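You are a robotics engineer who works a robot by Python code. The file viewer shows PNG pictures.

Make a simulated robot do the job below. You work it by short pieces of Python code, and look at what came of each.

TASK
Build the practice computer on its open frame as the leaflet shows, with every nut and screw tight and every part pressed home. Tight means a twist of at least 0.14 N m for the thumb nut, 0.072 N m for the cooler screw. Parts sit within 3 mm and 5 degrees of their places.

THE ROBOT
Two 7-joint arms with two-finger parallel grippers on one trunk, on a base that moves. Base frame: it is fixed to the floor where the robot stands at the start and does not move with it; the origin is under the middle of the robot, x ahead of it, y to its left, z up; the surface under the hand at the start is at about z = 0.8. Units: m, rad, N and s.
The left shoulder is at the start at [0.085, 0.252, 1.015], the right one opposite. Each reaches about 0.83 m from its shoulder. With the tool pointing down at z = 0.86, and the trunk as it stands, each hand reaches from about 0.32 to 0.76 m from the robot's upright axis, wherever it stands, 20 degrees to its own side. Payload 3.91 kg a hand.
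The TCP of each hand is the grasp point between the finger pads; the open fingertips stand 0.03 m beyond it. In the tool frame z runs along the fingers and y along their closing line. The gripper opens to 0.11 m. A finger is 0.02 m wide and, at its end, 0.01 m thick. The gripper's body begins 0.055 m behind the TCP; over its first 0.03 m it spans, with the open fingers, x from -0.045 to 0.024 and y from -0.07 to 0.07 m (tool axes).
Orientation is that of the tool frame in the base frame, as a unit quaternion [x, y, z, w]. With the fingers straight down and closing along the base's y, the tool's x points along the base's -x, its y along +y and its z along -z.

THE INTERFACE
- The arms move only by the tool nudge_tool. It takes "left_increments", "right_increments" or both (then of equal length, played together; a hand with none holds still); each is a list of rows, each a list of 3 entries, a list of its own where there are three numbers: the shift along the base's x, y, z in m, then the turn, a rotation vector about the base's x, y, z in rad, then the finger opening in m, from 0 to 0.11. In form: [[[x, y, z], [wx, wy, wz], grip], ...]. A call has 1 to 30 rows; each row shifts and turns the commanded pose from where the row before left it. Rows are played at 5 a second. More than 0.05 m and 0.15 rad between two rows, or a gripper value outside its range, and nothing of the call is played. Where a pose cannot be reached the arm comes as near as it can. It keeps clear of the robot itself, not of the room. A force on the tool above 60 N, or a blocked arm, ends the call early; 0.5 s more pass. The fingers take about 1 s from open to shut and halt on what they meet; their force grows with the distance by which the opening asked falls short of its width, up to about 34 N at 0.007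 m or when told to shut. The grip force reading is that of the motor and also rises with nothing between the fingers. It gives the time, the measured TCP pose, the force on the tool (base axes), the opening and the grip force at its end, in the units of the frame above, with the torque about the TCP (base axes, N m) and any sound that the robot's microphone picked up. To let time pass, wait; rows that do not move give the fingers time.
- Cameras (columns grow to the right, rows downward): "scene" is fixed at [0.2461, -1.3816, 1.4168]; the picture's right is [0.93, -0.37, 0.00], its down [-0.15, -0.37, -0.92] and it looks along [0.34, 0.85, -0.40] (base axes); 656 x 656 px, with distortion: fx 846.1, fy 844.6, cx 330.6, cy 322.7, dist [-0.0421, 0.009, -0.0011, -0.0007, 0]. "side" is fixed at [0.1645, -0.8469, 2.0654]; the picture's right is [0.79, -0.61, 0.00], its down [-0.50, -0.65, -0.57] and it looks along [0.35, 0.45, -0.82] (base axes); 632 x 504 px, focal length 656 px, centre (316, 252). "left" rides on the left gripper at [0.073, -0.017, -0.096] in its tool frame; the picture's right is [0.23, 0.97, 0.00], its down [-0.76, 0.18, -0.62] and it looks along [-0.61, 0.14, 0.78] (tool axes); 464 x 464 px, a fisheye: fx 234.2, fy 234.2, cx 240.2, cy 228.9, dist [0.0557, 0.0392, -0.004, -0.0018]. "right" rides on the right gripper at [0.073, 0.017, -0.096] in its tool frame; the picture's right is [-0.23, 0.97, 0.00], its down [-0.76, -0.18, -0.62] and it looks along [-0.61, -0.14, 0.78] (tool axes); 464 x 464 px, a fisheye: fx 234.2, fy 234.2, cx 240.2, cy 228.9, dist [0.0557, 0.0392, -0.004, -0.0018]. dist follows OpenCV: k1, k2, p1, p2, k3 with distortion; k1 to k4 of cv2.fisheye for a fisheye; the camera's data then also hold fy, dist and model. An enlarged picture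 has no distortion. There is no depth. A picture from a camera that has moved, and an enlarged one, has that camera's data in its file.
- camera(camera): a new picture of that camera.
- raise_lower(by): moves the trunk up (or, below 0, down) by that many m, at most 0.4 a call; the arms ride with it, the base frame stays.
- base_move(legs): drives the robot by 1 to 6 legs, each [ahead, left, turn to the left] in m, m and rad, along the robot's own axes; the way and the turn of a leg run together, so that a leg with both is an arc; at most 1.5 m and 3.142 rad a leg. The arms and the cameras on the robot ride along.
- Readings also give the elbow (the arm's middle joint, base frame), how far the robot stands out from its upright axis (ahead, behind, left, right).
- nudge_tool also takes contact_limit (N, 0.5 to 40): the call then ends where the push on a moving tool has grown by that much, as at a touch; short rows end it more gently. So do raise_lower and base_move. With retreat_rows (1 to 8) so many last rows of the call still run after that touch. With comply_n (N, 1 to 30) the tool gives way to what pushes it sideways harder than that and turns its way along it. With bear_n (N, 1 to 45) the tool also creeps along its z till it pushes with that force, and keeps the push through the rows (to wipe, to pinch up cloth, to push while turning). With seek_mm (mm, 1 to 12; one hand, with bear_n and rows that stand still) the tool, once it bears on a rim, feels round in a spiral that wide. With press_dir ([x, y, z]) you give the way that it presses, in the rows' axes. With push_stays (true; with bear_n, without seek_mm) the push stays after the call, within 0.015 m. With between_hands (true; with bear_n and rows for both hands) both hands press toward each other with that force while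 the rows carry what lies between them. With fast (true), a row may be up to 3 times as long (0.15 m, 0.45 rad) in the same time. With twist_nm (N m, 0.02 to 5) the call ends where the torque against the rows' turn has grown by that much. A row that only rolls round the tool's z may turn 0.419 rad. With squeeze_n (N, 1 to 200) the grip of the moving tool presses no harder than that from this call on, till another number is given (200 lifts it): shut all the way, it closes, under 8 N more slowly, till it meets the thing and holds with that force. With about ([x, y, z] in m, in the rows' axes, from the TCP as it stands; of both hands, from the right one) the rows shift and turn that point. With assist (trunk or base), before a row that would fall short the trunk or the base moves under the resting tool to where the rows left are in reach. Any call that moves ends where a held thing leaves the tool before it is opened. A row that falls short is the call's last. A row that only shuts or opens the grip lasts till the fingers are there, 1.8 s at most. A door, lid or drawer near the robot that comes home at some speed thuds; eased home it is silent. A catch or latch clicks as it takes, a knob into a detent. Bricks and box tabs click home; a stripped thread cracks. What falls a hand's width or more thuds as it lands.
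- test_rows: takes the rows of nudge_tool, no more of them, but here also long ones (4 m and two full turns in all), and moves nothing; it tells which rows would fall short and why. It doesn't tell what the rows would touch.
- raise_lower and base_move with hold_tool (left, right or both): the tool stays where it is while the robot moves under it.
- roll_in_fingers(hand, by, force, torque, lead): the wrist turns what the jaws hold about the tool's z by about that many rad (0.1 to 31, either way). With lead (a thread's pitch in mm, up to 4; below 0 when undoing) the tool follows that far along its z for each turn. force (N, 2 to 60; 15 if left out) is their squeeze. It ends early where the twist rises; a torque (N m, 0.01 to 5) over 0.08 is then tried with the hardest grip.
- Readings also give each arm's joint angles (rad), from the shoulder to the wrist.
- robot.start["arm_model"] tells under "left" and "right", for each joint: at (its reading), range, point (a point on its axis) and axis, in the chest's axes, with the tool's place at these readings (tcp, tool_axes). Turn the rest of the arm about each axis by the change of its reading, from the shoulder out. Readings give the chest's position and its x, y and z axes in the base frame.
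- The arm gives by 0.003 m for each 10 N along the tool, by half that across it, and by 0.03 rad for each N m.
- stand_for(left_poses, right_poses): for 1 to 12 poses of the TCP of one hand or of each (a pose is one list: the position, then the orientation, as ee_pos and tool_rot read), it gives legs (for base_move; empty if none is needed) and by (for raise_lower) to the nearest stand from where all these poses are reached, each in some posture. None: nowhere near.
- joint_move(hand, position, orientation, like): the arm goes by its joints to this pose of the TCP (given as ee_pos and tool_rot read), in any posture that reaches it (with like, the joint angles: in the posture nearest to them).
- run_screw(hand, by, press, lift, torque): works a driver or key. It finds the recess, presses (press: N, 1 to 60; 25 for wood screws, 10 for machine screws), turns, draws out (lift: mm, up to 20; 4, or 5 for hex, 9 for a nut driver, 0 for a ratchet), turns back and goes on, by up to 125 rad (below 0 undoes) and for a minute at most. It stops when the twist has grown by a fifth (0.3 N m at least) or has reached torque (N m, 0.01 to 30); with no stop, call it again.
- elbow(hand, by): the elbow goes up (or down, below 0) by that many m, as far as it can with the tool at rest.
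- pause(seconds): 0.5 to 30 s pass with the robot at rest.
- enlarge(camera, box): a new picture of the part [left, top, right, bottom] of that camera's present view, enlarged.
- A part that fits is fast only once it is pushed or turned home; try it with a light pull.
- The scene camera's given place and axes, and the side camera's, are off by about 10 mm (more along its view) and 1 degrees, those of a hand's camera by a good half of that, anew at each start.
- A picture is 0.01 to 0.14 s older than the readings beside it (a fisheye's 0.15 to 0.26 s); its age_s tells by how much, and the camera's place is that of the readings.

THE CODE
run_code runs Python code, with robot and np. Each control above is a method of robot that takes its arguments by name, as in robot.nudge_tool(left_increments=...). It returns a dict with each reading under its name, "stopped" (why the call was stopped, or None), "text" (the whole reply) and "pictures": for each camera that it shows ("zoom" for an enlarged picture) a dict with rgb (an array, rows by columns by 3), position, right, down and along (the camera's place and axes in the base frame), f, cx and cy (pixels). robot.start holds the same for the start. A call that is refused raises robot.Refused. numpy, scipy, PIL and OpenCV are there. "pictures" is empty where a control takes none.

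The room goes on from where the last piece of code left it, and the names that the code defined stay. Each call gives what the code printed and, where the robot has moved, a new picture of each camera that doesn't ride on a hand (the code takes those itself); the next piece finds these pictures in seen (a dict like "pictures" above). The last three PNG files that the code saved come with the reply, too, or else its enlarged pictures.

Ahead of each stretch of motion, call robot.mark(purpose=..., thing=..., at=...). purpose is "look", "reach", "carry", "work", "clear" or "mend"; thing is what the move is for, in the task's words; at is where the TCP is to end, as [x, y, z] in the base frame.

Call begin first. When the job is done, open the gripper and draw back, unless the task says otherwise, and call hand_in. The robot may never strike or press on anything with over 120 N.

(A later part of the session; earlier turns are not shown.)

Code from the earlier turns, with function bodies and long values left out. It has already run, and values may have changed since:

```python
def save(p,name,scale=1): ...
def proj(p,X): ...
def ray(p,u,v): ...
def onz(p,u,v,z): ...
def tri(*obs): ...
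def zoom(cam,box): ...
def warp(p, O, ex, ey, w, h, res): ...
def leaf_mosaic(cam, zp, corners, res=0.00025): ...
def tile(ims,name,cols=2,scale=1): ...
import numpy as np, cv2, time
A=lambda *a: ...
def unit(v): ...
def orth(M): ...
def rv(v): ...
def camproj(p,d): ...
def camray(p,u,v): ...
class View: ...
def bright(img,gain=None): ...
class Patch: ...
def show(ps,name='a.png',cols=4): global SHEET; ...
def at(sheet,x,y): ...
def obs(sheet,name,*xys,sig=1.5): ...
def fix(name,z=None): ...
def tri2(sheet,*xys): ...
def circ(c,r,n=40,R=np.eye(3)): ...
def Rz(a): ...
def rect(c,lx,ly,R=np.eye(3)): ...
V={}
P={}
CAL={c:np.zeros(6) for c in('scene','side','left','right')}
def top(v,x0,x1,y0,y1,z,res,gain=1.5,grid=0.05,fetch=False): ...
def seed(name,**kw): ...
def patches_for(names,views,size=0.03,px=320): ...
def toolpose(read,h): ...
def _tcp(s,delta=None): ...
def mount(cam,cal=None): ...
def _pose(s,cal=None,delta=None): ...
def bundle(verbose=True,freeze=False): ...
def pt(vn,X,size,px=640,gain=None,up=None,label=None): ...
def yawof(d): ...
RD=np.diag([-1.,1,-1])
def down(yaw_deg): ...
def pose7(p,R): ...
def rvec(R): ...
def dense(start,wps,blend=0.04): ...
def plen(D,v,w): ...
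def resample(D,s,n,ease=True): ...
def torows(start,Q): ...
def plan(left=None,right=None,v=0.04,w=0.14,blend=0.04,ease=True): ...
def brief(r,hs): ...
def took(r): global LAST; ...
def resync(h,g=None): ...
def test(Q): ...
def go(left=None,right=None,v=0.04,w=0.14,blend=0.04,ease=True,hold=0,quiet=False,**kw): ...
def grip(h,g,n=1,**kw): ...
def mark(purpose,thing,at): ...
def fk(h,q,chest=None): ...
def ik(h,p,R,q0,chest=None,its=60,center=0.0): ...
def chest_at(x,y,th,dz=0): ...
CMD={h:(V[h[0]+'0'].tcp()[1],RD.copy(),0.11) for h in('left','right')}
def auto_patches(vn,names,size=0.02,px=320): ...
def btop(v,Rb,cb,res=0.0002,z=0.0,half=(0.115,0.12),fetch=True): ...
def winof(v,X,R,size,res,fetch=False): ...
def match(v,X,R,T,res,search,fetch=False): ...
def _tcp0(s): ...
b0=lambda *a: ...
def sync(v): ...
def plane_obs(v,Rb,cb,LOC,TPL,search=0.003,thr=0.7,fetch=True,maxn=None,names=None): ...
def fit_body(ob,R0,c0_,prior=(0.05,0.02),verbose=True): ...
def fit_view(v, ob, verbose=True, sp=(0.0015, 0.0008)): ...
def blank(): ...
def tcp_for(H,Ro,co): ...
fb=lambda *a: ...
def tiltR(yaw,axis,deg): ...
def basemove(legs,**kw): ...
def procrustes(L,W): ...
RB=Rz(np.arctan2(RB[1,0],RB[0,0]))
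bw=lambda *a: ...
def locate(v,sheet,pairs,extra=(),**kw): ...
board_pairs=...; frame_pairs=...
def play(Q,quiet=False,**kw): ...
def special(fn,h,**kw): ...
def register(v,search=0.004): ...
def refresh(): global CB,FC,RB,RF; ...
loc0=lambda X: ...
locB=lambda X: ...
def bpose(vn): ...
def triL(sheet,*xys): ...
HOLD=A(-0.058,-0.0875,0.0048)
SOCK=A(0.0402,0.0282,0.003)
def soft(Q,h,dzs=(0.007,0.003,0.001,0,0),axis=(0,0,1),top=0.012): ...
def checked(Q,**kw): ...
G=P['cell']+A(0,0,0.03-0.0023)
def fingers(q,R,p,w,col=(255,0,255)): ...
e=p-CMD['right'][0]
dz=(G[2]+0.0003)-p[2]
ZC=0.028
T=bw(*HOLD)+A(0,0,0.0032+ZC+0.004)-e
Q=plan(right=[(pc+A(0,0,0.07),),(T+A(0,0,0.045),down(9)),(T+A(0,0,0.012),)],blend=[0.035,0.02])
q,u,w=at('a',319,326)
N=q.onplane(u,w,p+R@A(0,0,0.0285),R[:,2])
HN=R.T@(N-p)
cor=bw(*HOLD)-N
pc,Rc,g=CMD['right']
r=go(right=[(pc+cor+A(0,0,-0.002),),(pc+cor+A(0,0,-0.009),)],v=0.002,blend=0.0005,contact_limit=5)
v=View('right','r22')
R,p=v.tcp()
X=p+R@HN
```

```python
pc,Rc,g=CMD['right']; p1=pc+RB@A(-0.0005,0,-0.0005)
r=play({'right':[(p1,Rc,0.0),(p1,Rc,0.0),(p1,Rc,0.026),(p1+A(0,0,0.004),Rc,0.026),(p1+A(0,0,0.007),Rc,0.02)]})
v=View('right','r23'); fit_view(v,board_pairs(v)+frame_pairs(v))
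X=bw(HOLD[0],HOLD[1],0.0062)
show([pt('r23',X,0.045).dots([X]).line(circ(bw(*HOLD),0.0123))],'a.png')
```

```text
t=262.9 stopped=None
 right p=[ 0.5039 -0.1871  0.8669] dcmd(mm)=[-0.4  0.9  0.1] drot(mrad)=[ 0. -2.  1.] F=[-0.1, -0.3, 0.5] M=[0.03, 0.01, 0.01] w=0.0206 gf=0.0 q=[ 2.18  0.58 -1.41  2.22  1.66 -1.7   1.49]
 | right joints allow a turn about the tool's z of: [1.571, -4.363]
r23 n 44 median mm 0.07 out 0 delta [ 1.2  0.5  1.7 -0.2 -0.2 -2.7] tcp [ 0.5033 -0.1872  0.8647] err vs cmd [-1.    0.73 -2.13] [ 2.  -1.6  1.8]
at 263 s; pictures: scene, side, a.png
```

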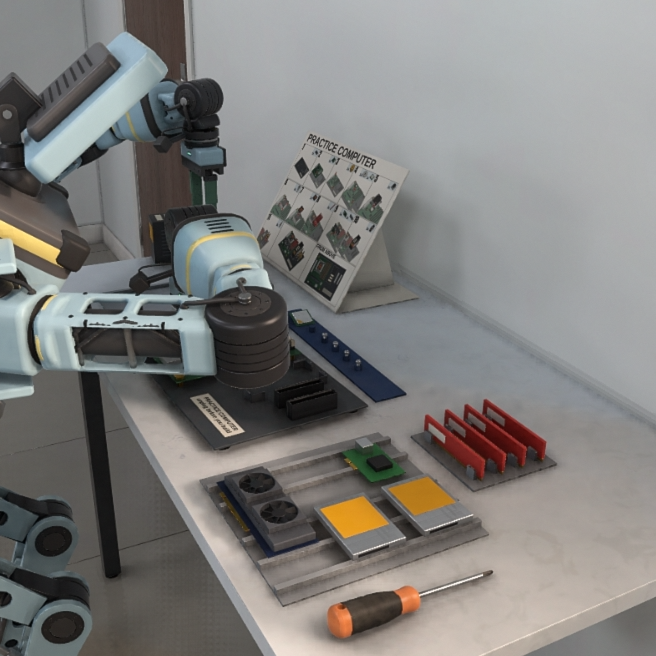

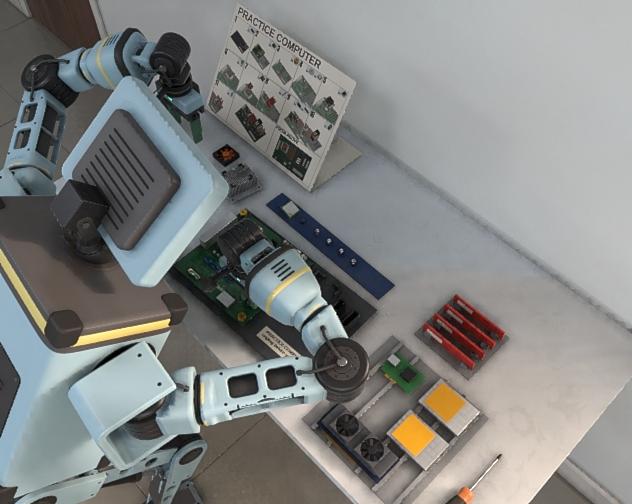

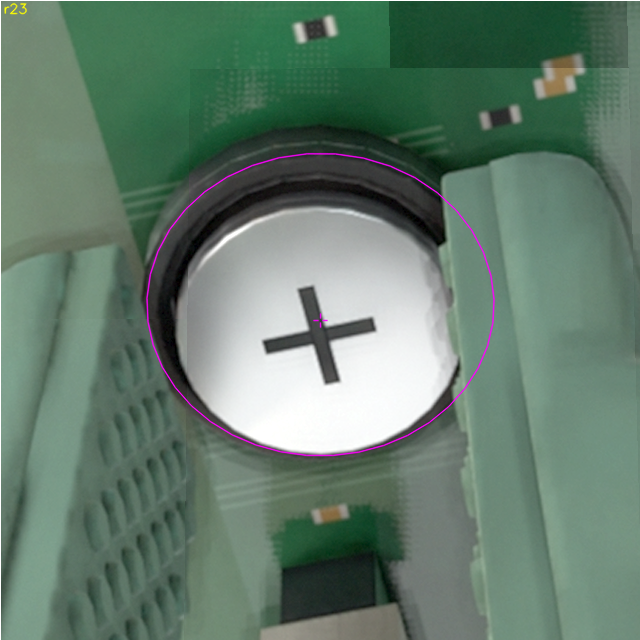

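```python
mark('work','coin cell',bw(*HOLD)+A(0,0,0.031))
pc,Rc,g=CMD['right']
play({'right':[(pc+A(0.0005,-0.0008,0),Rc,0.0)]*2},quiet=True)
pc,Rc,g=CMD['right']
r=go(right=[(pc+A(0,0,-0.014),)],v=0.002,contact_limit=15)
v=View('right','r24'); fit_view(v,board_pairs(v)+frame_pairs(v)); R,p=v.tcp(); print('tips',locB(p+R@A(0,0,0.03))*1000)
X=bw(HOLD[0],HOLD[1],0.0062)
show([pt('r24',X,0.045).dots([X]).line(circ(bw(*HOLD),0.0123))],'a.png')
```

```text
t=266.1 stopped=stopped in row 9 (right hand): the force on the tool changed by as much as was asked; the commanded pose now lies on the row's line, as far along as the tool got
 right p=[ 0.5063 -0.1874  0.8631] dcmd(mm)=[1.5 1.4 0.6] drot(mrad)=[ 0. -4. -1.] F=[1.1, -0.4, 3.5] M=[-0.06, 0.0, 0.04] w=0.0001 gf=23.2 q=[ 2.17  0.58 -1.42  2.22  1.65 -1.69  1.48]
 | right joints allow a turn about the tool's z of: [1.571, -4.363] | heard: snap | stopped in row 9 (right hand): the force on the tool changed by as much as was asked; the commanded pose now lies on the row's line, as far along as the tool got
r24 n 43 median mm 0.05 out 0 delta [ 0.1  1.5  0.8  0.3 -0.4 -0.7] tcp [ 0.5057 -0.1878  0.8624] err vs cmd [ 0.89  0.96 -0.11] [ 1.2 -1.5  1.2]
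tips [-56.2678 -88.6716   6.817 ]
at 266 s; pictures: scene, side, a.png
```

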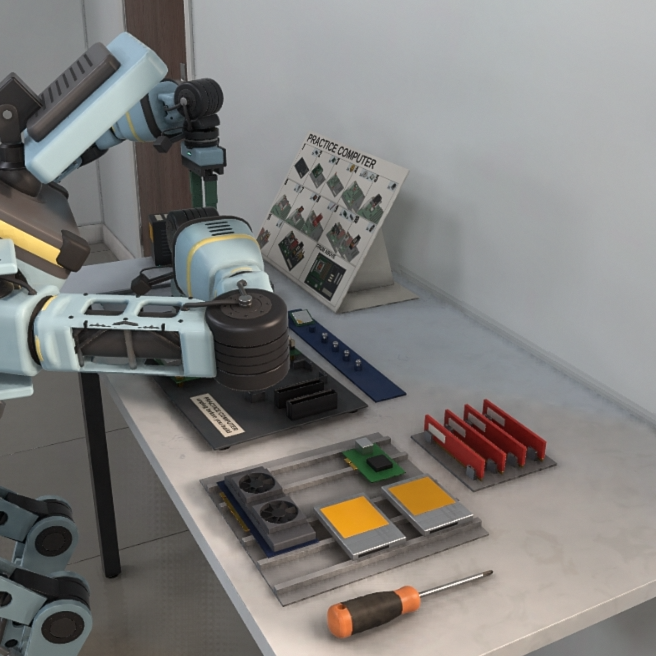

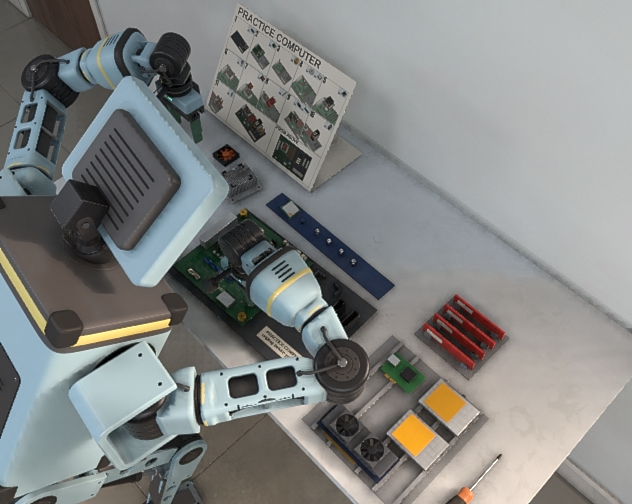

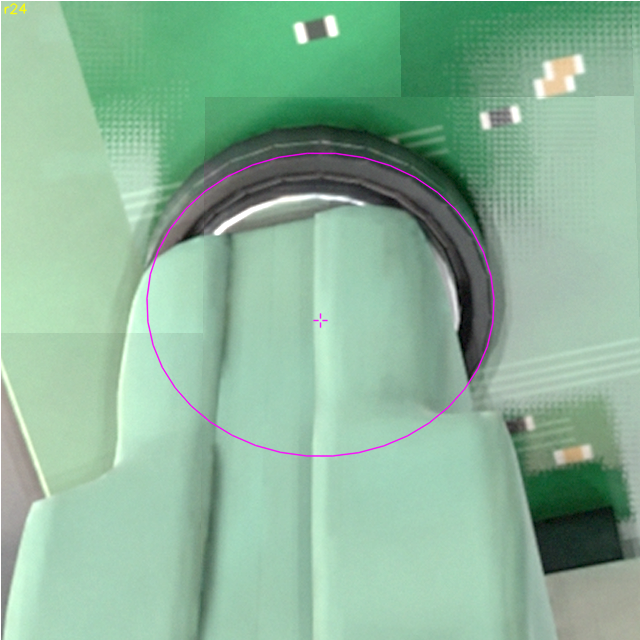

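```python
TIP=0.0305
def frame_from(c):
    cc=np.mean(c,0); ex=unit(c[2]-c[1]+c[3]-c[0]); ey=unit(c[1]-c[0]+c[2]-c[3]); n=unit(np.cross(ex,ey)); return orth(np.stack([ex,ey,n],1)),cc
Rcpu,Ccpu=frame_from([P['cpu%d'%i] for i in(1,2,3,4)])
Rg=np.stack([-Rcpu[:,1],-Rcpu[:,0],-Rcpu[:,2]],1); n=Rcpu[:,2]
G=Ccpu+n*(0.0007+TIP)
BI={'right':A(-0.001,0.001,0.001),'left':np.zeros(3)}
pc,Rc,g=CMD['right']
mark('reach','processor',G)
T=G-BI['right']+n*0.012
Q=plan(right=[(pc+A(0,0,0.06),None,0.015),(T+n*0.05,Rg,0.044),(T+n*0.012,)],blend=[0.035,0.025])
checked(soft(Q,'right',axis=n,dzs=(0.007,0.003,0.001,0,0,0)))
v=View('right','r25'); c=View('scene','c25'); d=View('side','d25'); R,p=v.tcp(); print(p-CMD['right'][0])
show(auto_patches('r25',['cpu1','cpu2','cpu3','cpu4'],0.02),'a.png')
q=pt('r25',Ccpu,0.075); fingers(q,R,p,0.044); q2=pt('c25',Ccpu+n*0.01,0.075); fingers(q2,R,p,0.044); show([q,q2],'b.png')
```

```text
test 21 rows: every row is in reach
t=270.3 stopped=None
 right p=[ 0.7344 -0.0344  0.849 ] dcmd(mm)=[-1.3  1.  -2.4] drot(mrad)=[ 1. -2. -3.] F=[-0.9, -0.2, -0.4] M=[-0.04, -0.06, 0.05] w=0.0440 gf=0.1 q=[ 2.08  0.06 -1.3   1.02  1.57 -1.46 -0.74]
 | left_mean force: [0.27, -0.24, 0.12] | right_mean force: [0.04, -0.02, 0.23] | right joints allow a turn about the tool's z of: [3.665, -2.269]
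[-0.001   0.0011 -0.002 ]
at 270 s; pictures: scene, side, a.png, b.png
```

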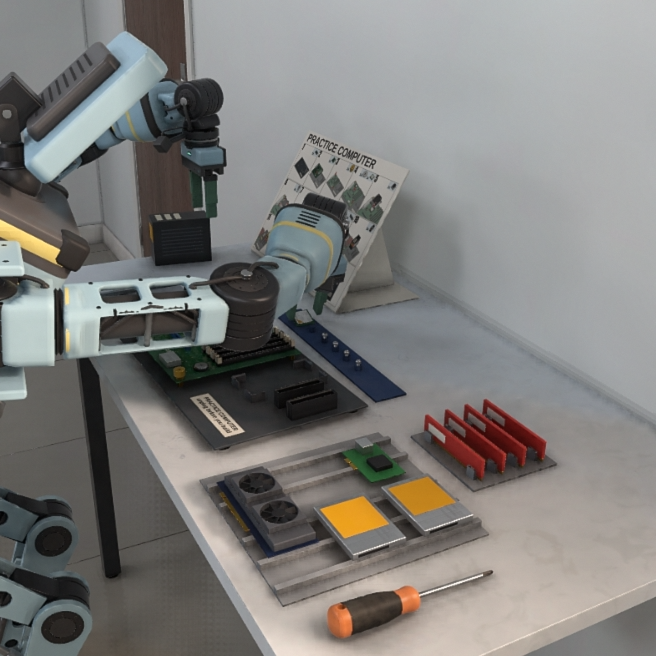

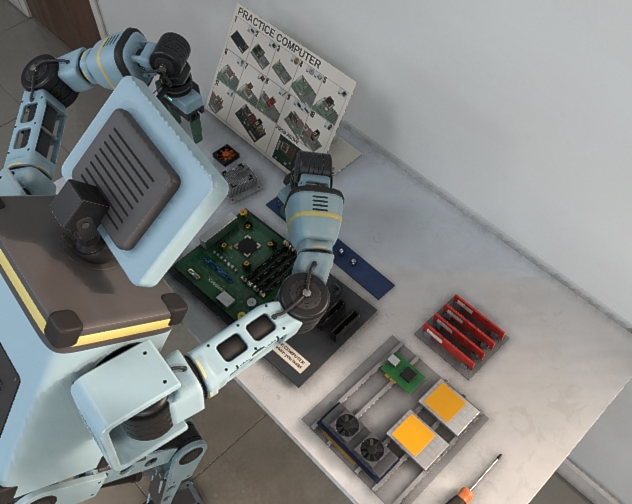

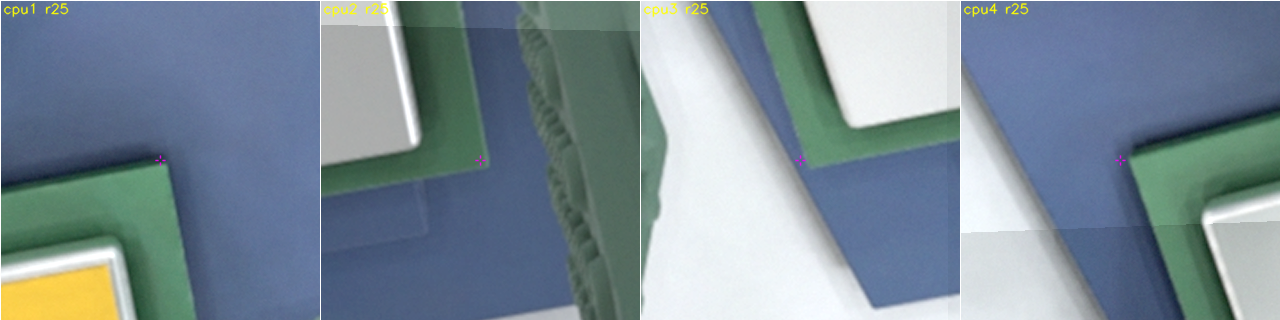

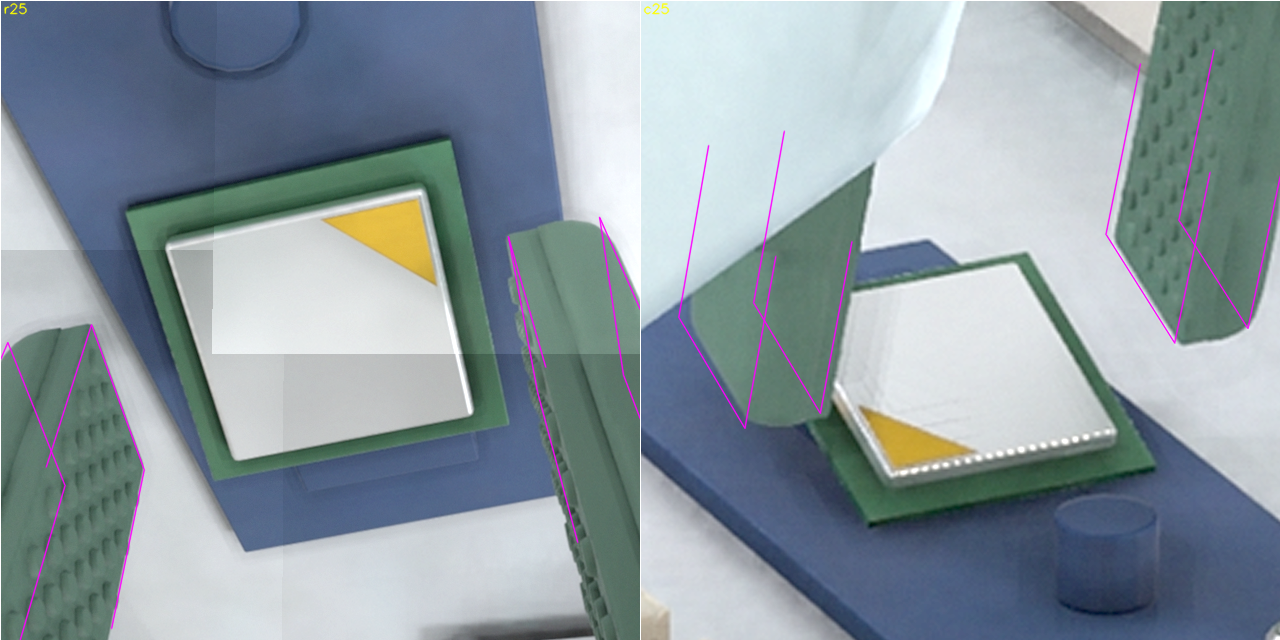

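```python
obs('a','cpu1',(167,166));obs('a','cpu2',(488,168));obs('a','cpu3',(808,168));obs('a','cpu4',(1130,159))
obs('b','cpu1',(871,521));obs('b','cpu3',(1026,252));obs('b','cpu4',(1156,463))
obs('b','cpuT',(419,199),(892,471)); 
for vn in('r21','r22'): register(V[vn])
bundle(False); refresh()
Rcpu,Ccpu=frame_from([P['cpu%d'%i] for i in(1,2,3,4)]); n=Rcpu[:,2]; print(Ccpu,n,[np.round((P[k]-Ccpu)@Rcpu*1000,1) for k in('cpu1','cpu2','cpu3','cpu4','cpuT')],CAL['right'])
Rg=np.stack([-Rcpu[:,1],-Rcpu[:,0],-Rcpu[:,2]],1)
G=Ccpu+n*(0.0007+TIP); R,p=v.tcp(); e=p-CMD['right'][0]; print(e,(p-G)@Rcpu)
r=go(right=[(G-e+n*0.0003,Rg,0.04)],v=0.003,hold=2)
v=View('right','r26'); c=View('scene','c26'); R,p=v.tcp(); print(p-CMD['right'][0],(p-G)@Rcpu)
show(auto_patches('r26',['cpu1','cpu2','cpu3','cpu4'],0.02),'a.png')
q=pt('r26',Ccpu,0.075); fingers(q,R,p,0.04); q2=pt('c26',Ccpu+n*0.002,0.06); show([q,q2],'b.png')
```

```text
[ 0.5469 -0.0912  0.8258] [ 0.5462 -0.0913  0.8236] [-0.0003 -0.0001  0.0006]
[ 0.7333 -0.0193  0.812 ] [ 0.0307 -0.3581  0.9332] [array([-18.6, -18.8,   0. ]), array([-18.7,  18.9,  -0. ]), array([18.6, 18.6,  0. ]), array([ 18.6, -18.7,  -0. ]), array([-13.9, -13.9,   2.1])] [-0.0085  0.002   0.0024 -0.001   0.0007 -0.002 ]
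[-0.0007  0.001  -0.0023] [ 0.0003 -0.0009  0.0089]
t=271.8 stopped=None
 right p=[ 0.7351 -0.03    0.842 ] dcmd(mm)=[ 0.1  1.5 -1.7] drot(mrad)=[-5.  3. -2.] F=[-0.5, 0.0, 0.1] M=[-0.01, -0.02, 0.01] w=0.0410 gf=0.1 q=[ 2.06  0.05 -1.3   1.01  1.57 -1.45 -0.74]
 | left_mean force: [0.76, 0.33, -0.16] | right_mean force: [0.29, -0.48, 0.02] | right joints allow a turn about the tool's z of: [3.665, -2.269]
[-0.0002  0.0008 -0.0016] [0.0005 0.0001 0.001 ]
at 272 s; pictures: scene, side, a.png, b.png
```

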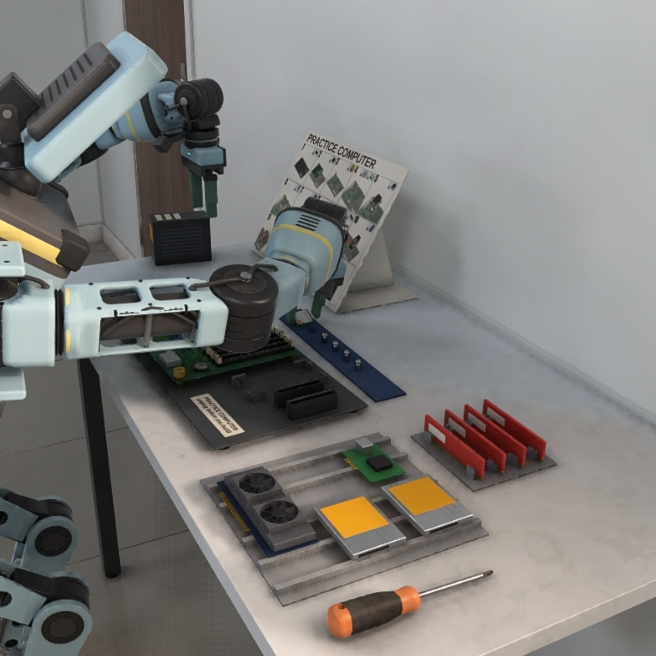

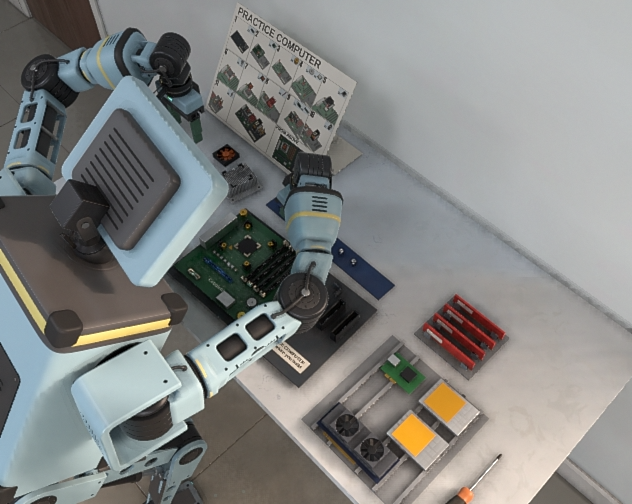

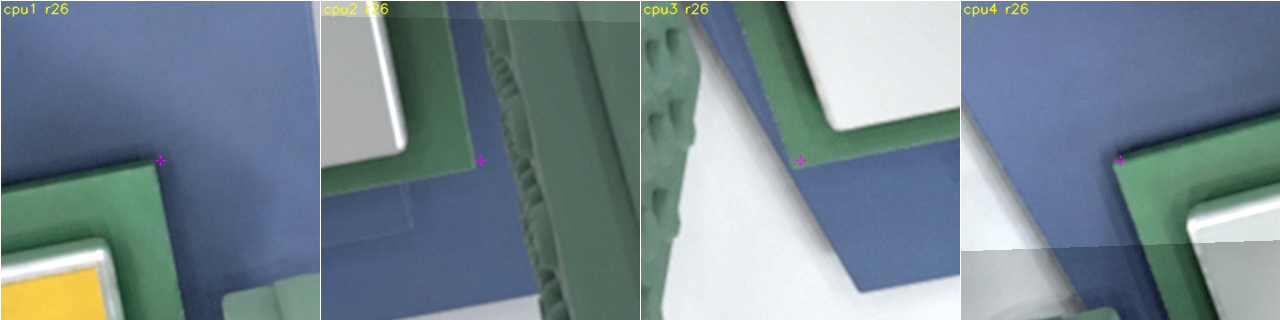

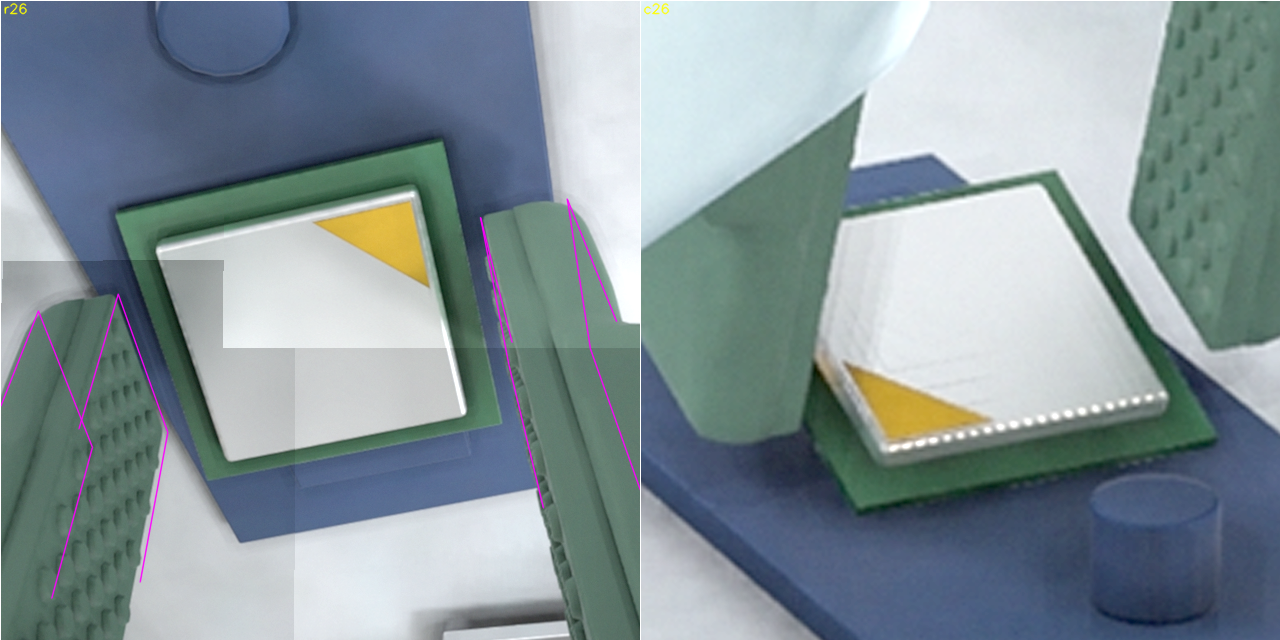

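```python
R,p=locate(v,'a',[('cpu1',(154,166)),('cpu2',(474,168)),('cpu3',(793,169)),('cpu4',(1113,165))])
print('tcp in cpu frame',(p-Ccpu)@Rcpu*1000, 'rot',rvec(R@Rg.T)*1000)
print('tip corners tri'); X=tri2('b',(113,294),(1211,350)); print((X-Ccpu)@Rcpu*1000,(X-p)@R*1000)
X=tri2('b',(162,433),(1130,218)); print((X-Ccpu)@Rcpu*1000,(X-p)@R*1000)
X=tri2('b',(481,216),(799,433)); print((X-Ccpu)@Rcpu*1000,(X-p)@R*1000)
print('lid'); X=tri2('b',(414,190),(885,449)); print((X-Ccpu)@Rcpu*1000)
X=tri2('b',(156,250),(1167,397)); print((X-Ccpu)@Rcpu*1000)
X=tri2('b',(227,463),(1042,182)); print((X-Ccpu)@Rcpu*1000); blank()
```

```text
r26 n 4 median mm 0.05 out 0 delta [-0.2 -0.1  0.2 -0.4  0.1 -0.6] tcp [ 0.7344 -0.0306  0.8415] err vs cmd [-0.64  0.94 -2.22] [-4.1  2.4 -2.8]
tcp in cpu frame [ 0.0577 -0.0037 31.5732] rot [-4.1348  2.3536 -2.8296]
tip corners tri
(array([ 0.7554, -0.0282,  0.811 ]), [0.1, 0.1])
[ 21.0688 -10.7457   2.8928] [ 10.5543 -21.0943  28.689 ]
(array([ 0.7541, -0.0093,  0.8172]), [0.3, 0.2])
[21.6743  9.1655  1.8733] [ -9.3628 -21.6294  29.63  ]
(array([ 0.7134, -0.0313,  0.81  ]), [0.0, 0.0])
[-21.0229 -10.0453   1.7961] [10.0014 20.9979 29.849 ]
lid
(array([ 0.7204, -0.0358,  0.8091]), [0.1, 0.1])
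[-14.5582 -15.1926   2.8339]
(array([ 0.7497, -0.0316,  0.8084]), [0.1, 0.1])
[ 15.0677 -14.3185   1.56  ]
(array([ 0.7467, -0.0056,  0.8204]), [0.1, 0.1])
[14.7163 14.4157  3.3451]
at 272 s; pictures: z.png
```

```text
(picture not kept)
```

```python
pc,Rc,g=CMD['right']; p1=pc-n*0.0008
r=play({'right':[(p1,Rc,0.04),(p1,Rc,0.04),(p1,Rc,0.0)]})
if r['right_finger_force']<20: r=grip('right',0.0)
assert 0.026<r['right_width']<0.039
mark('carry','processor',bw(*SOCK)+A(0,0,0.033))
r=go(right=[(p1+n*0.02,)],v=0.008,hold=2)
v=View('right','r27'); c=View('scene','c27'); R,p=v.tcp(); X=p+R@A(0,0,0.031)
show([pt('r27',X,0.06),pt('c27',X,0.06)],'b.png')
```

```text
t=272.8 stopped=None
 right p=[ 0.7349 -0.0303  0.8414] dcmd(mm)=[-0.1  0.9 -1.5] drot(mrad)=[-5.  3. -2.] F=[1.0, -0.9, -0.1] M=[-0.03, -0.01, -0.02] w=0.0287 gf=34.0 q=[ 2.06  0.04 -1.3   1.01  1.57 -1.45 -0.74]
 | left_mean force: [-0.11, 0.19, -0.08] | right_mean force: [0.07, -0.04, 0.0] | right joints allow a turn about the tool's z of: [3.665, -2.269]
t=274.1 stopped=None
 right p=[ 0.7329 -0.0386  0.8606] dcmd(mm)=[-2.7 -0.2 -1. ] drot(mrad)=[-5.  3. -2.] F=[-0.9, -0.1, -0.1] M=[0.01, -0.01, -0.01] w=0.0287 gf=34.1 q=[ 2.08  0.07 -1.28  1.03  1.58 -1.48 -0.73]
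 | left_mean force: [-0.23, -0.41, 0.08] | right_mean force: [0.15, -0.15, -0.48] | right joints allow a turn about the tool's z of: [3.665, -2.269]
at 274 s; pictures: scene, side, b.png
```

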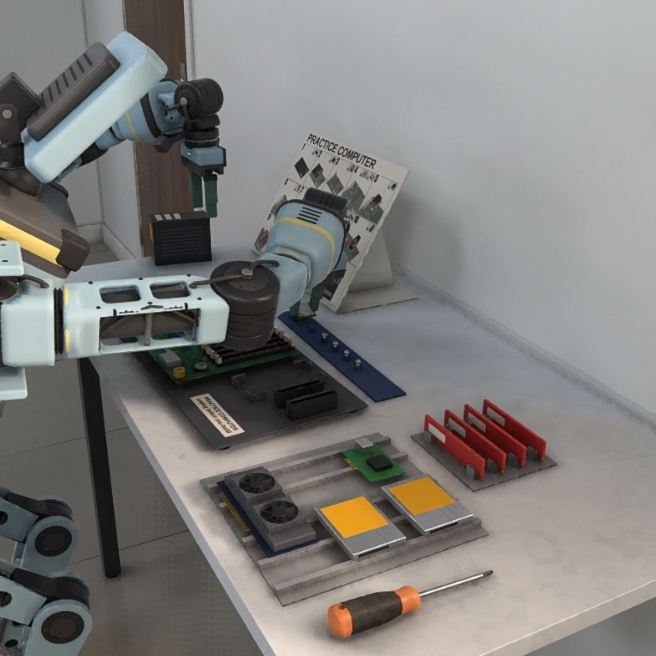

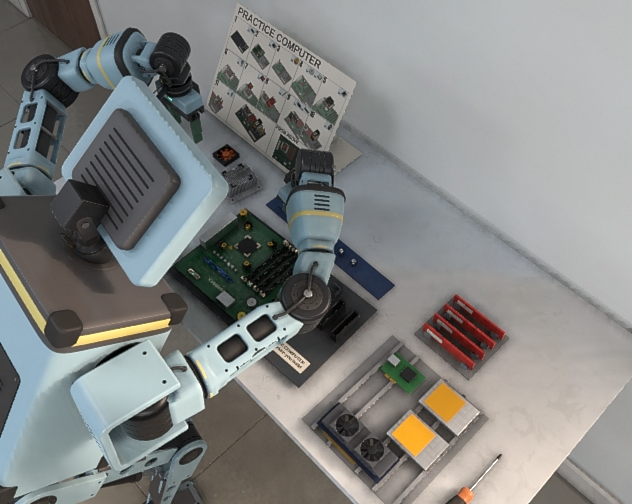

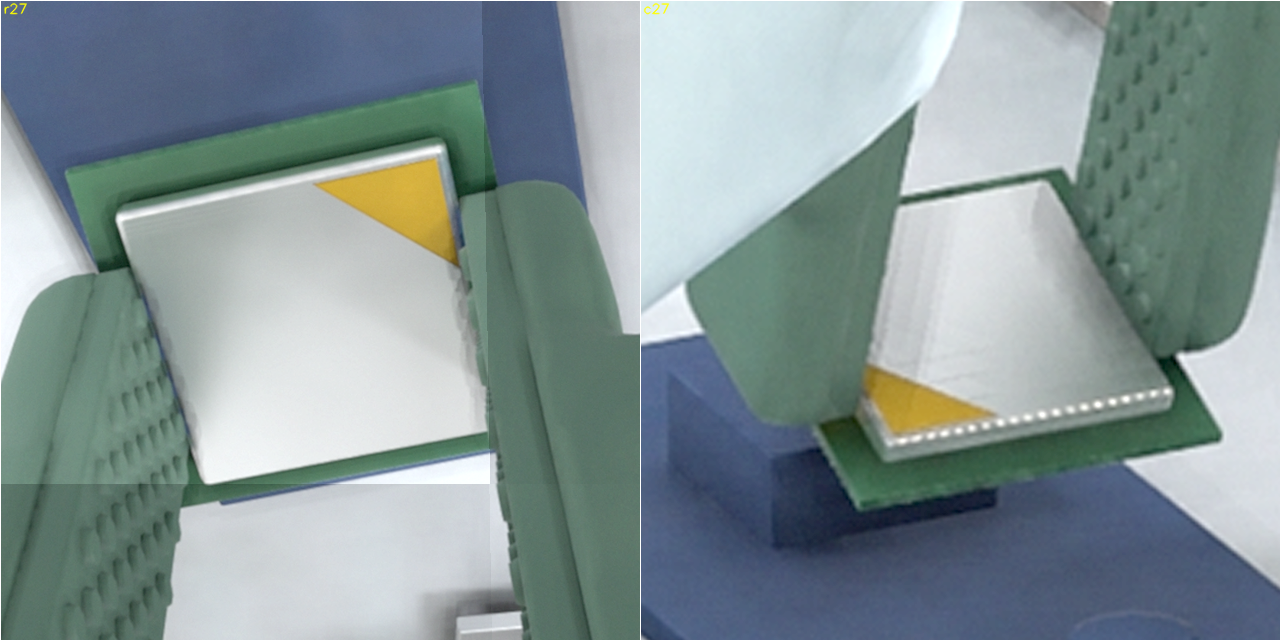

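```python
def intool(v,sheet,xy,z):
    R,p=v.tcp(); q,u,w=at(sheet,*xy); return (q.onplane(u,w,p+R@A(0,0,z),R[:,2])-p)@R
a1=intool(v,'b',(477,86),0.0309); a4=intool(v,'b',(66,175),0.0309); e1=intool(v,'b',(188,503),0.0309); e2=intool(v,'b',(491,450),0.0309)
print(a1*1000,a4*1000,e1*1000,e2*1000,np.linalg.norm(a1-a4))
ang=np.arctan2((a1-a4)[0],(a1-a4)[1]); HC=A(((a1[0]+a4[0])/2+(e1[0]+e2[0])/2)/2,(a1[1]+a4[1])/2,0.0309); print(ang,HC)
Rt=RB@RD@Rz(ang)   # tool turn that squares the carrier
print(rvec(Rt@(RB@RD).T), (Rt@(a1-a4))@RB)
T=bw(SOCK[0],SOCK[1],0.006+0.0013+0.003)-Rt@HC-BI['right']*A(1,1,0)
pc,Rc,g=CMD['right']
Q=plan(right=[(pc+A(-0.01,-0.005,0.045),),(T+A(0,0,0.045),Rt),(T+A(0,0,0.012),)],blend=[0.03,0.02])
checked(soft(Q,'right',dzs=(0.007,0.003,0.001,0,0,0)))
v=View('right','r28'); fit_view(v,board_pairs(v)); R,p=v.tcp(); X=p+R@HC; print('cpu local',(locB(X)-SOCK)*1000, rvec(R@Rt.T)*1000)
q=pt('r28',X,0.07); q.line(rect(bw(*SOCK)+A(0,0,0.003),0.0444,0.0444,RB)); q.line(rect(X,0.0375,0.0375,R@Rz(-ang)),(0,255,255)); show([q],'a.png')
```

```text
[19.5969 18.6183 30.9   ] [ 19.7535 -18.5387  30.9   ] [-17.4985 -17.8024  30.9   ] [-18.143   12.9396  30.9   ] 0.037157344144277106
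-0.004213659587600606 [0.0009 0.     0.0309]
[0.     0.     0.0042] [ 0.      0.0372 -0.    ]
test 20 rows: every row is in reach
t=278.2 stopped=None
 right p=[ 0.5826 -0.0576  0.865 ] dcmd(mm)=[-1.4  0.3 -2. ] drot(mrad)=[-0.  4.  1.] F=[-0.5, -0.4, -0.3] M=[-0.03, -0.01, -0.01] w=0.0287 gf=34.1 q=[ 2.18  0.16 -1.44  1.66  1.59 -1.7   1.34]
 | left_mean force: [0.03, 0.2, -0.27] | right_mean force: [0.09, 0.08, -0.49] | right joints allow a turn about the tool's z of: [1.571, -4.189]
r28 n 43 median mm 0.03 out 0 delta [-1.4  0.1 -1.2 -0.1  0.1  0.3] tcp [ 0.5834 -0.057   0.8657] err vs cmd [-0.69  0.89 -1.32] [-2.1  3.6  0.4]
cpu local [ 0.1739 -0.2017  5.9867] [-2.1279  3.5529  0.3838]
at 278 s; pictures: scene, side, a.png
```

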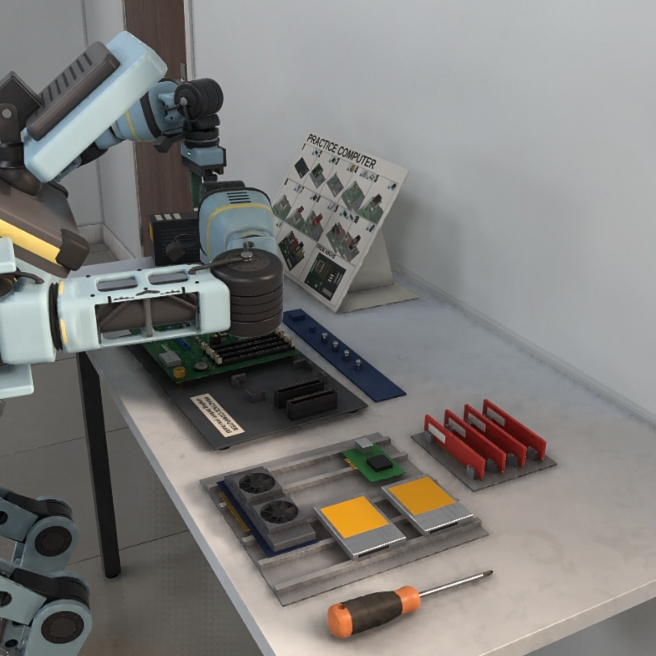

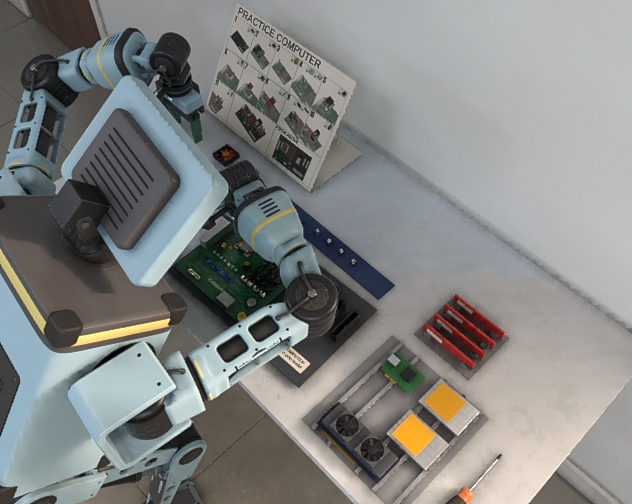

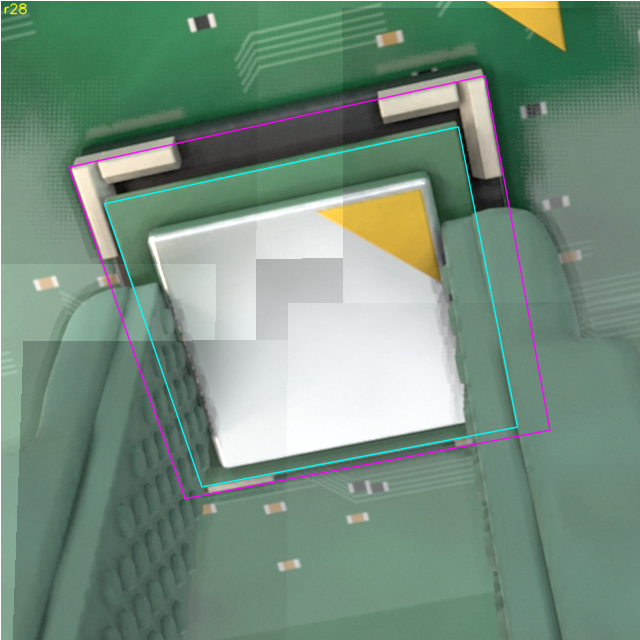

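```python
pc,Rc,g=CMD['right']
r=go(right=[(pc+RB@A(-0.0004,0.0001,-0.008),)],v=0.0015,contact_limit=4)
v=View('right','r29'); fit_view(v,board_pairs(v)); R,p=v.tcp(); X=p+R@HC; print('cpu local',(locB(X)-SOCK)*1000, rvec(R@Rt.T)*1000)
q=pt('r29',X,0.07); q.line(rect(bw(*SOCK)+A(0,0,0.003),0.0444,0.0444,RB)); q.line(rect(X,0.0375,0.0375,R@Rz(-ang)),(0,255,255)); show([q],'a.png')
```

```text
t=279.9 stopped=stopped in row 6 (right hand): the force on the tool changed by as much as was asked; the commanded pose now lies on the row's line, as far along as the tool got
 right p=[ 0.5844 -0.0563  0.8613] dcmd(mm)=[0.7 1.5 0.5] drot(mrad)=[-0.  4.  1.] F=[0.5, 0.0, 0.2] M=[0.02, 0.02, 0.0] w=0.0287 gf=33.8 q=[ 2.18  0.16 -1.45  1.66  1.58 -1.69  1.34]
 | right joints allow a turn about the tool's z of: [1.571, -4.189] | stopped in row 6 (right hand): the force on the tool changed by as much as was asked; the commanded pose now lies on the row's line, as far along as the tool got
r29 n 42 median mm 0.03 out 0 delta [-1.3  0.8  0.  -0.6 -0.8  0.1] tcp [ 0.5835 -0.0568  0.8615] err vs cmd [-0.21  1.01  0.69] [-2.3  3.6  0.5]
cpu local [ 0.3542 -0.0893  1.7704] [-2.2798  3.6089  0.4833]
at 280 s; pictures: scene, side, a.png
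```

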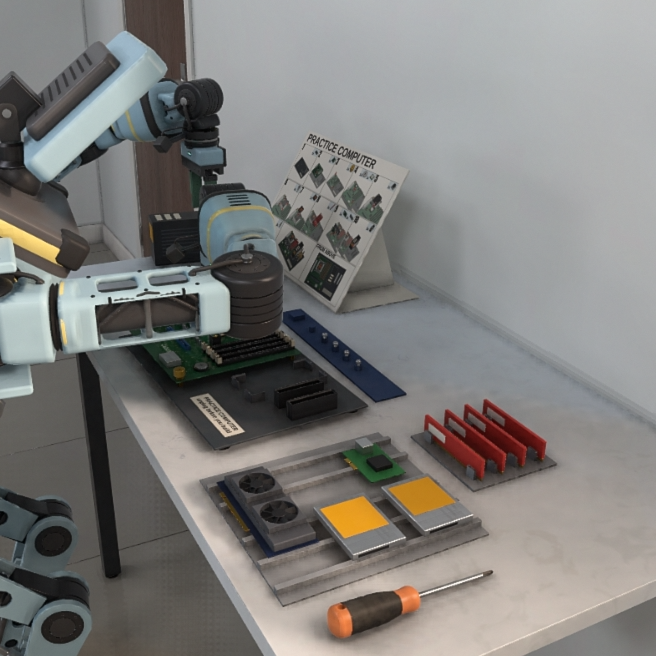

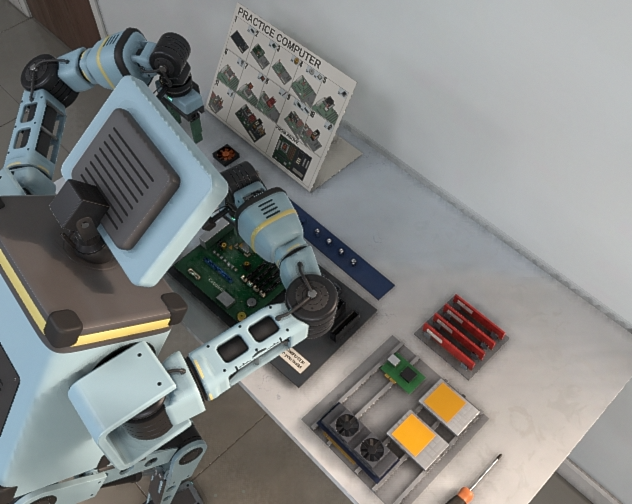

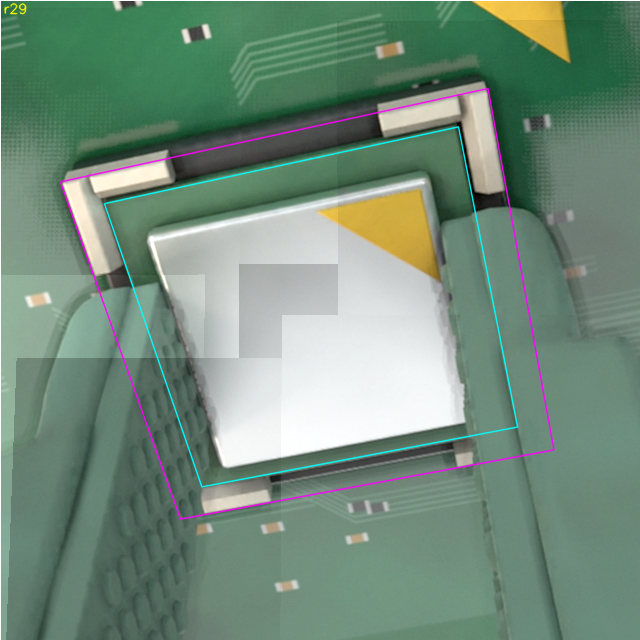

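```python
pc,Rc,g=CMD['right']; p1=pc+A(0,0,-0.0003)
mark('work','processor',bw(*SOCK)+A(0,0,0.034))
play({'right':[(p1,Rc,0.036),(p1+A(0,0,0.005),Rc,0.036),(p1+A(0,0,0.008),Rc,0.036),(p1+A(0,0,0.008),Rc,0.0)]},quiet=True)
pc,Rc,g=CMD['right']
r=go(right=[(pc+A(0,0,-0.011),)],v=0.002,contact_limit=12)
v=View('right','r30'); fit_view(v,board_pairs(v)); R,p=v.tcp(); print('tips',(locB(p+R@A(0,0,TIP))-SOCK)*1000)
X=bw(*SOCK)+A(0,0,0.0013)
q=pt('r30',X,0.07); q.line(rect(X,0.0375,0.0375,RB),(0,255,255)); show([q],'a.png')
```

```text
t=283.6 stopped=None
 right p=[ 0.5827 -0.0572  0.8629] dcmd(mm)=[-1.   0.6  5.4] drot(mrad)=[2. 0. 1.] F=[-0.7, -1.4, 9.2] M=[-0.05, 0.0, -0.06] w=0.0000 gf=26.6 q=[ 2.17  0.16 -1.44  1.66  1.58 -1.7   1.34]
 | right joints allow a turn about the tool's z of: [1.571, -4.363]
r30 n 48 median mm 0.03 out 0 delta [-2.3  0.6 -0.1 -0.2 -0.5 -0.1] tcp [ 0.5832 -0.0573  0.8634] err vs cmd [-0.52  0.5   5.85] [-1.   0.9  0.3]
tips [ 0.9795 -0.5494  4.0316]
at 284 s; pictures: scene, side, a.png
```

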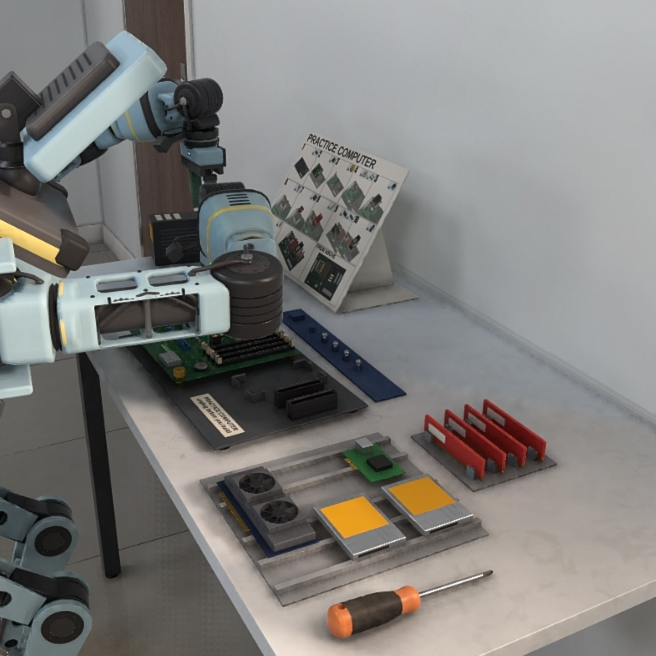

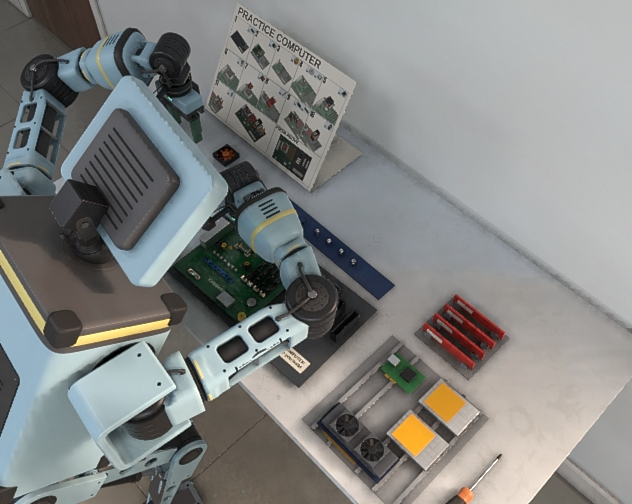

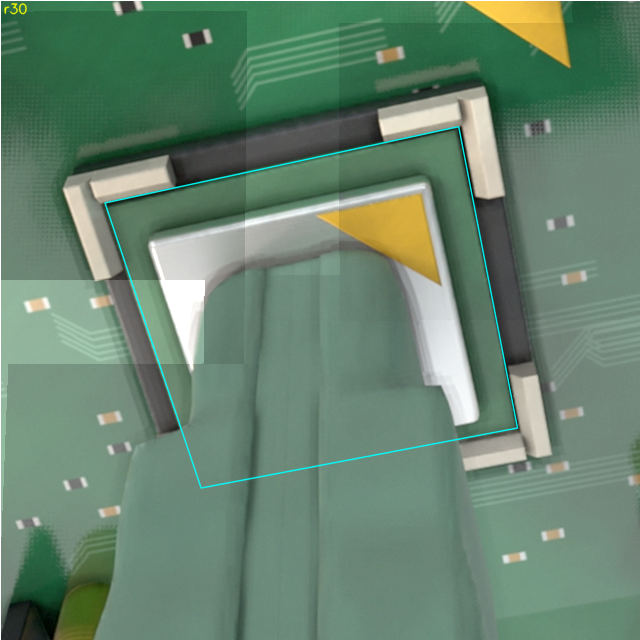

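```python
hc=[P['chFR'],P['chFL'],P['chRR']]; COc=(P['chFL']+P['chRR'])/2
cy=np.arctan2((P['chRR']-P['chFR'])[1],(P['chRR']-P['chFR'])[0]); cy2=np.arctan2((P['chFL']-P['chFR'])[1],(P['chFL']-P['chFR'])[0])-np.pi/2; print(COc,np.degrees([cy,cy2]))
Rco=Rz((cy+cy2)/2); GC=COc+A(0,0,0.006+TIP)
RS=RB@Rz(np.pi/2)@RD
GS=P['s4']+RS@A(0.005,0,0)+A(0,0,TIP-0.004)
pr,Rr,g=CMD['right']
mark('reach','cooler',GC)
Q=plan(right=[(pr+A(0,0,0.065),),(GS+A(0,0,0.065),RS,0.02),(GS+A(0,0,0.016+0.012),)],
       left=[(GC+A(-0.01,0.02,0.11),Rco@RD,0.076),(GC+A(0,0,0.04+0.012),)],blend=0.03)
Q=soft(Q,'right',dzs=(0.007,0.003,0.001,0,0,0)); pl=Q['left'][-1]
for k,dz in enumerate((0.007,0.003,0.001,0,0,0)): Q['left'][-6+k]=(pl[0]+A(0,0,dz-0.012),pl[1],pl[2])
checked(Q)
v=View('left','l31'); R,p=v.tcp(); print(p-CMD['left'][0])
P['chRL']=P['chFL']+P['chRR']-P['chFR']
show(auto_patches('l31',['chFR','chFL','chRR','chRL','fanhub','fanFL','fanRR'],0.025),'a.png')
q=pt('l31',COc+A(0,0,0.015),0.15,800); q.line(rect(COc+A(0,0,0.03),0.079,0.06,Rco)); q.line(rect(COc,0.09,0.09,Rco),(0,255,255)); show([q],'b.png')
```

```text
[0.6809 0.1297 0.8072] [-4.9389 -4.6894]
test 21 rows: every row is in reach
t=287.9 stopped=None
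 left p=[0.6767 0.1315 0.8856] dcmd(mm)=[-4.2  1.8  1.9] drot(mrad)=[-10.   0.   4.] F=[-0.7, 0.7, 0.6] M=[-0.03, -0.02, 0.0] w=0.0757 gf=0.1 q=[ 2.26  0.71 -1.51  1.64 -1.5   1.68 -2.28]
 right p=[ 0.7541 -0.2376  0.8633] dcmd(mm)=[-1.1  0.9  1.1] drot(mrad)=[-3. -0. -5.] F=[0.2, -0.5, -0.4] M=[0.03, 0.0, -0.01] w=0.0193 gf=0.1 q=[ 2.17  0.39 -1.42  1.19  1.5  -1.7  -0.93]
 | left_mean force: [0.21, 0.08, -0.51] | right_mean force: [0.08, 0.14, 0.13] | left joints allow a turn about the tool's z of: [0.698, -5.236] | right joints allow a turn about the tool's z of: [3.84, -1.92]
[-0.0037  0.0019  0.0014]
at 288 s; pictures: scene, side, a.png, b.png
```

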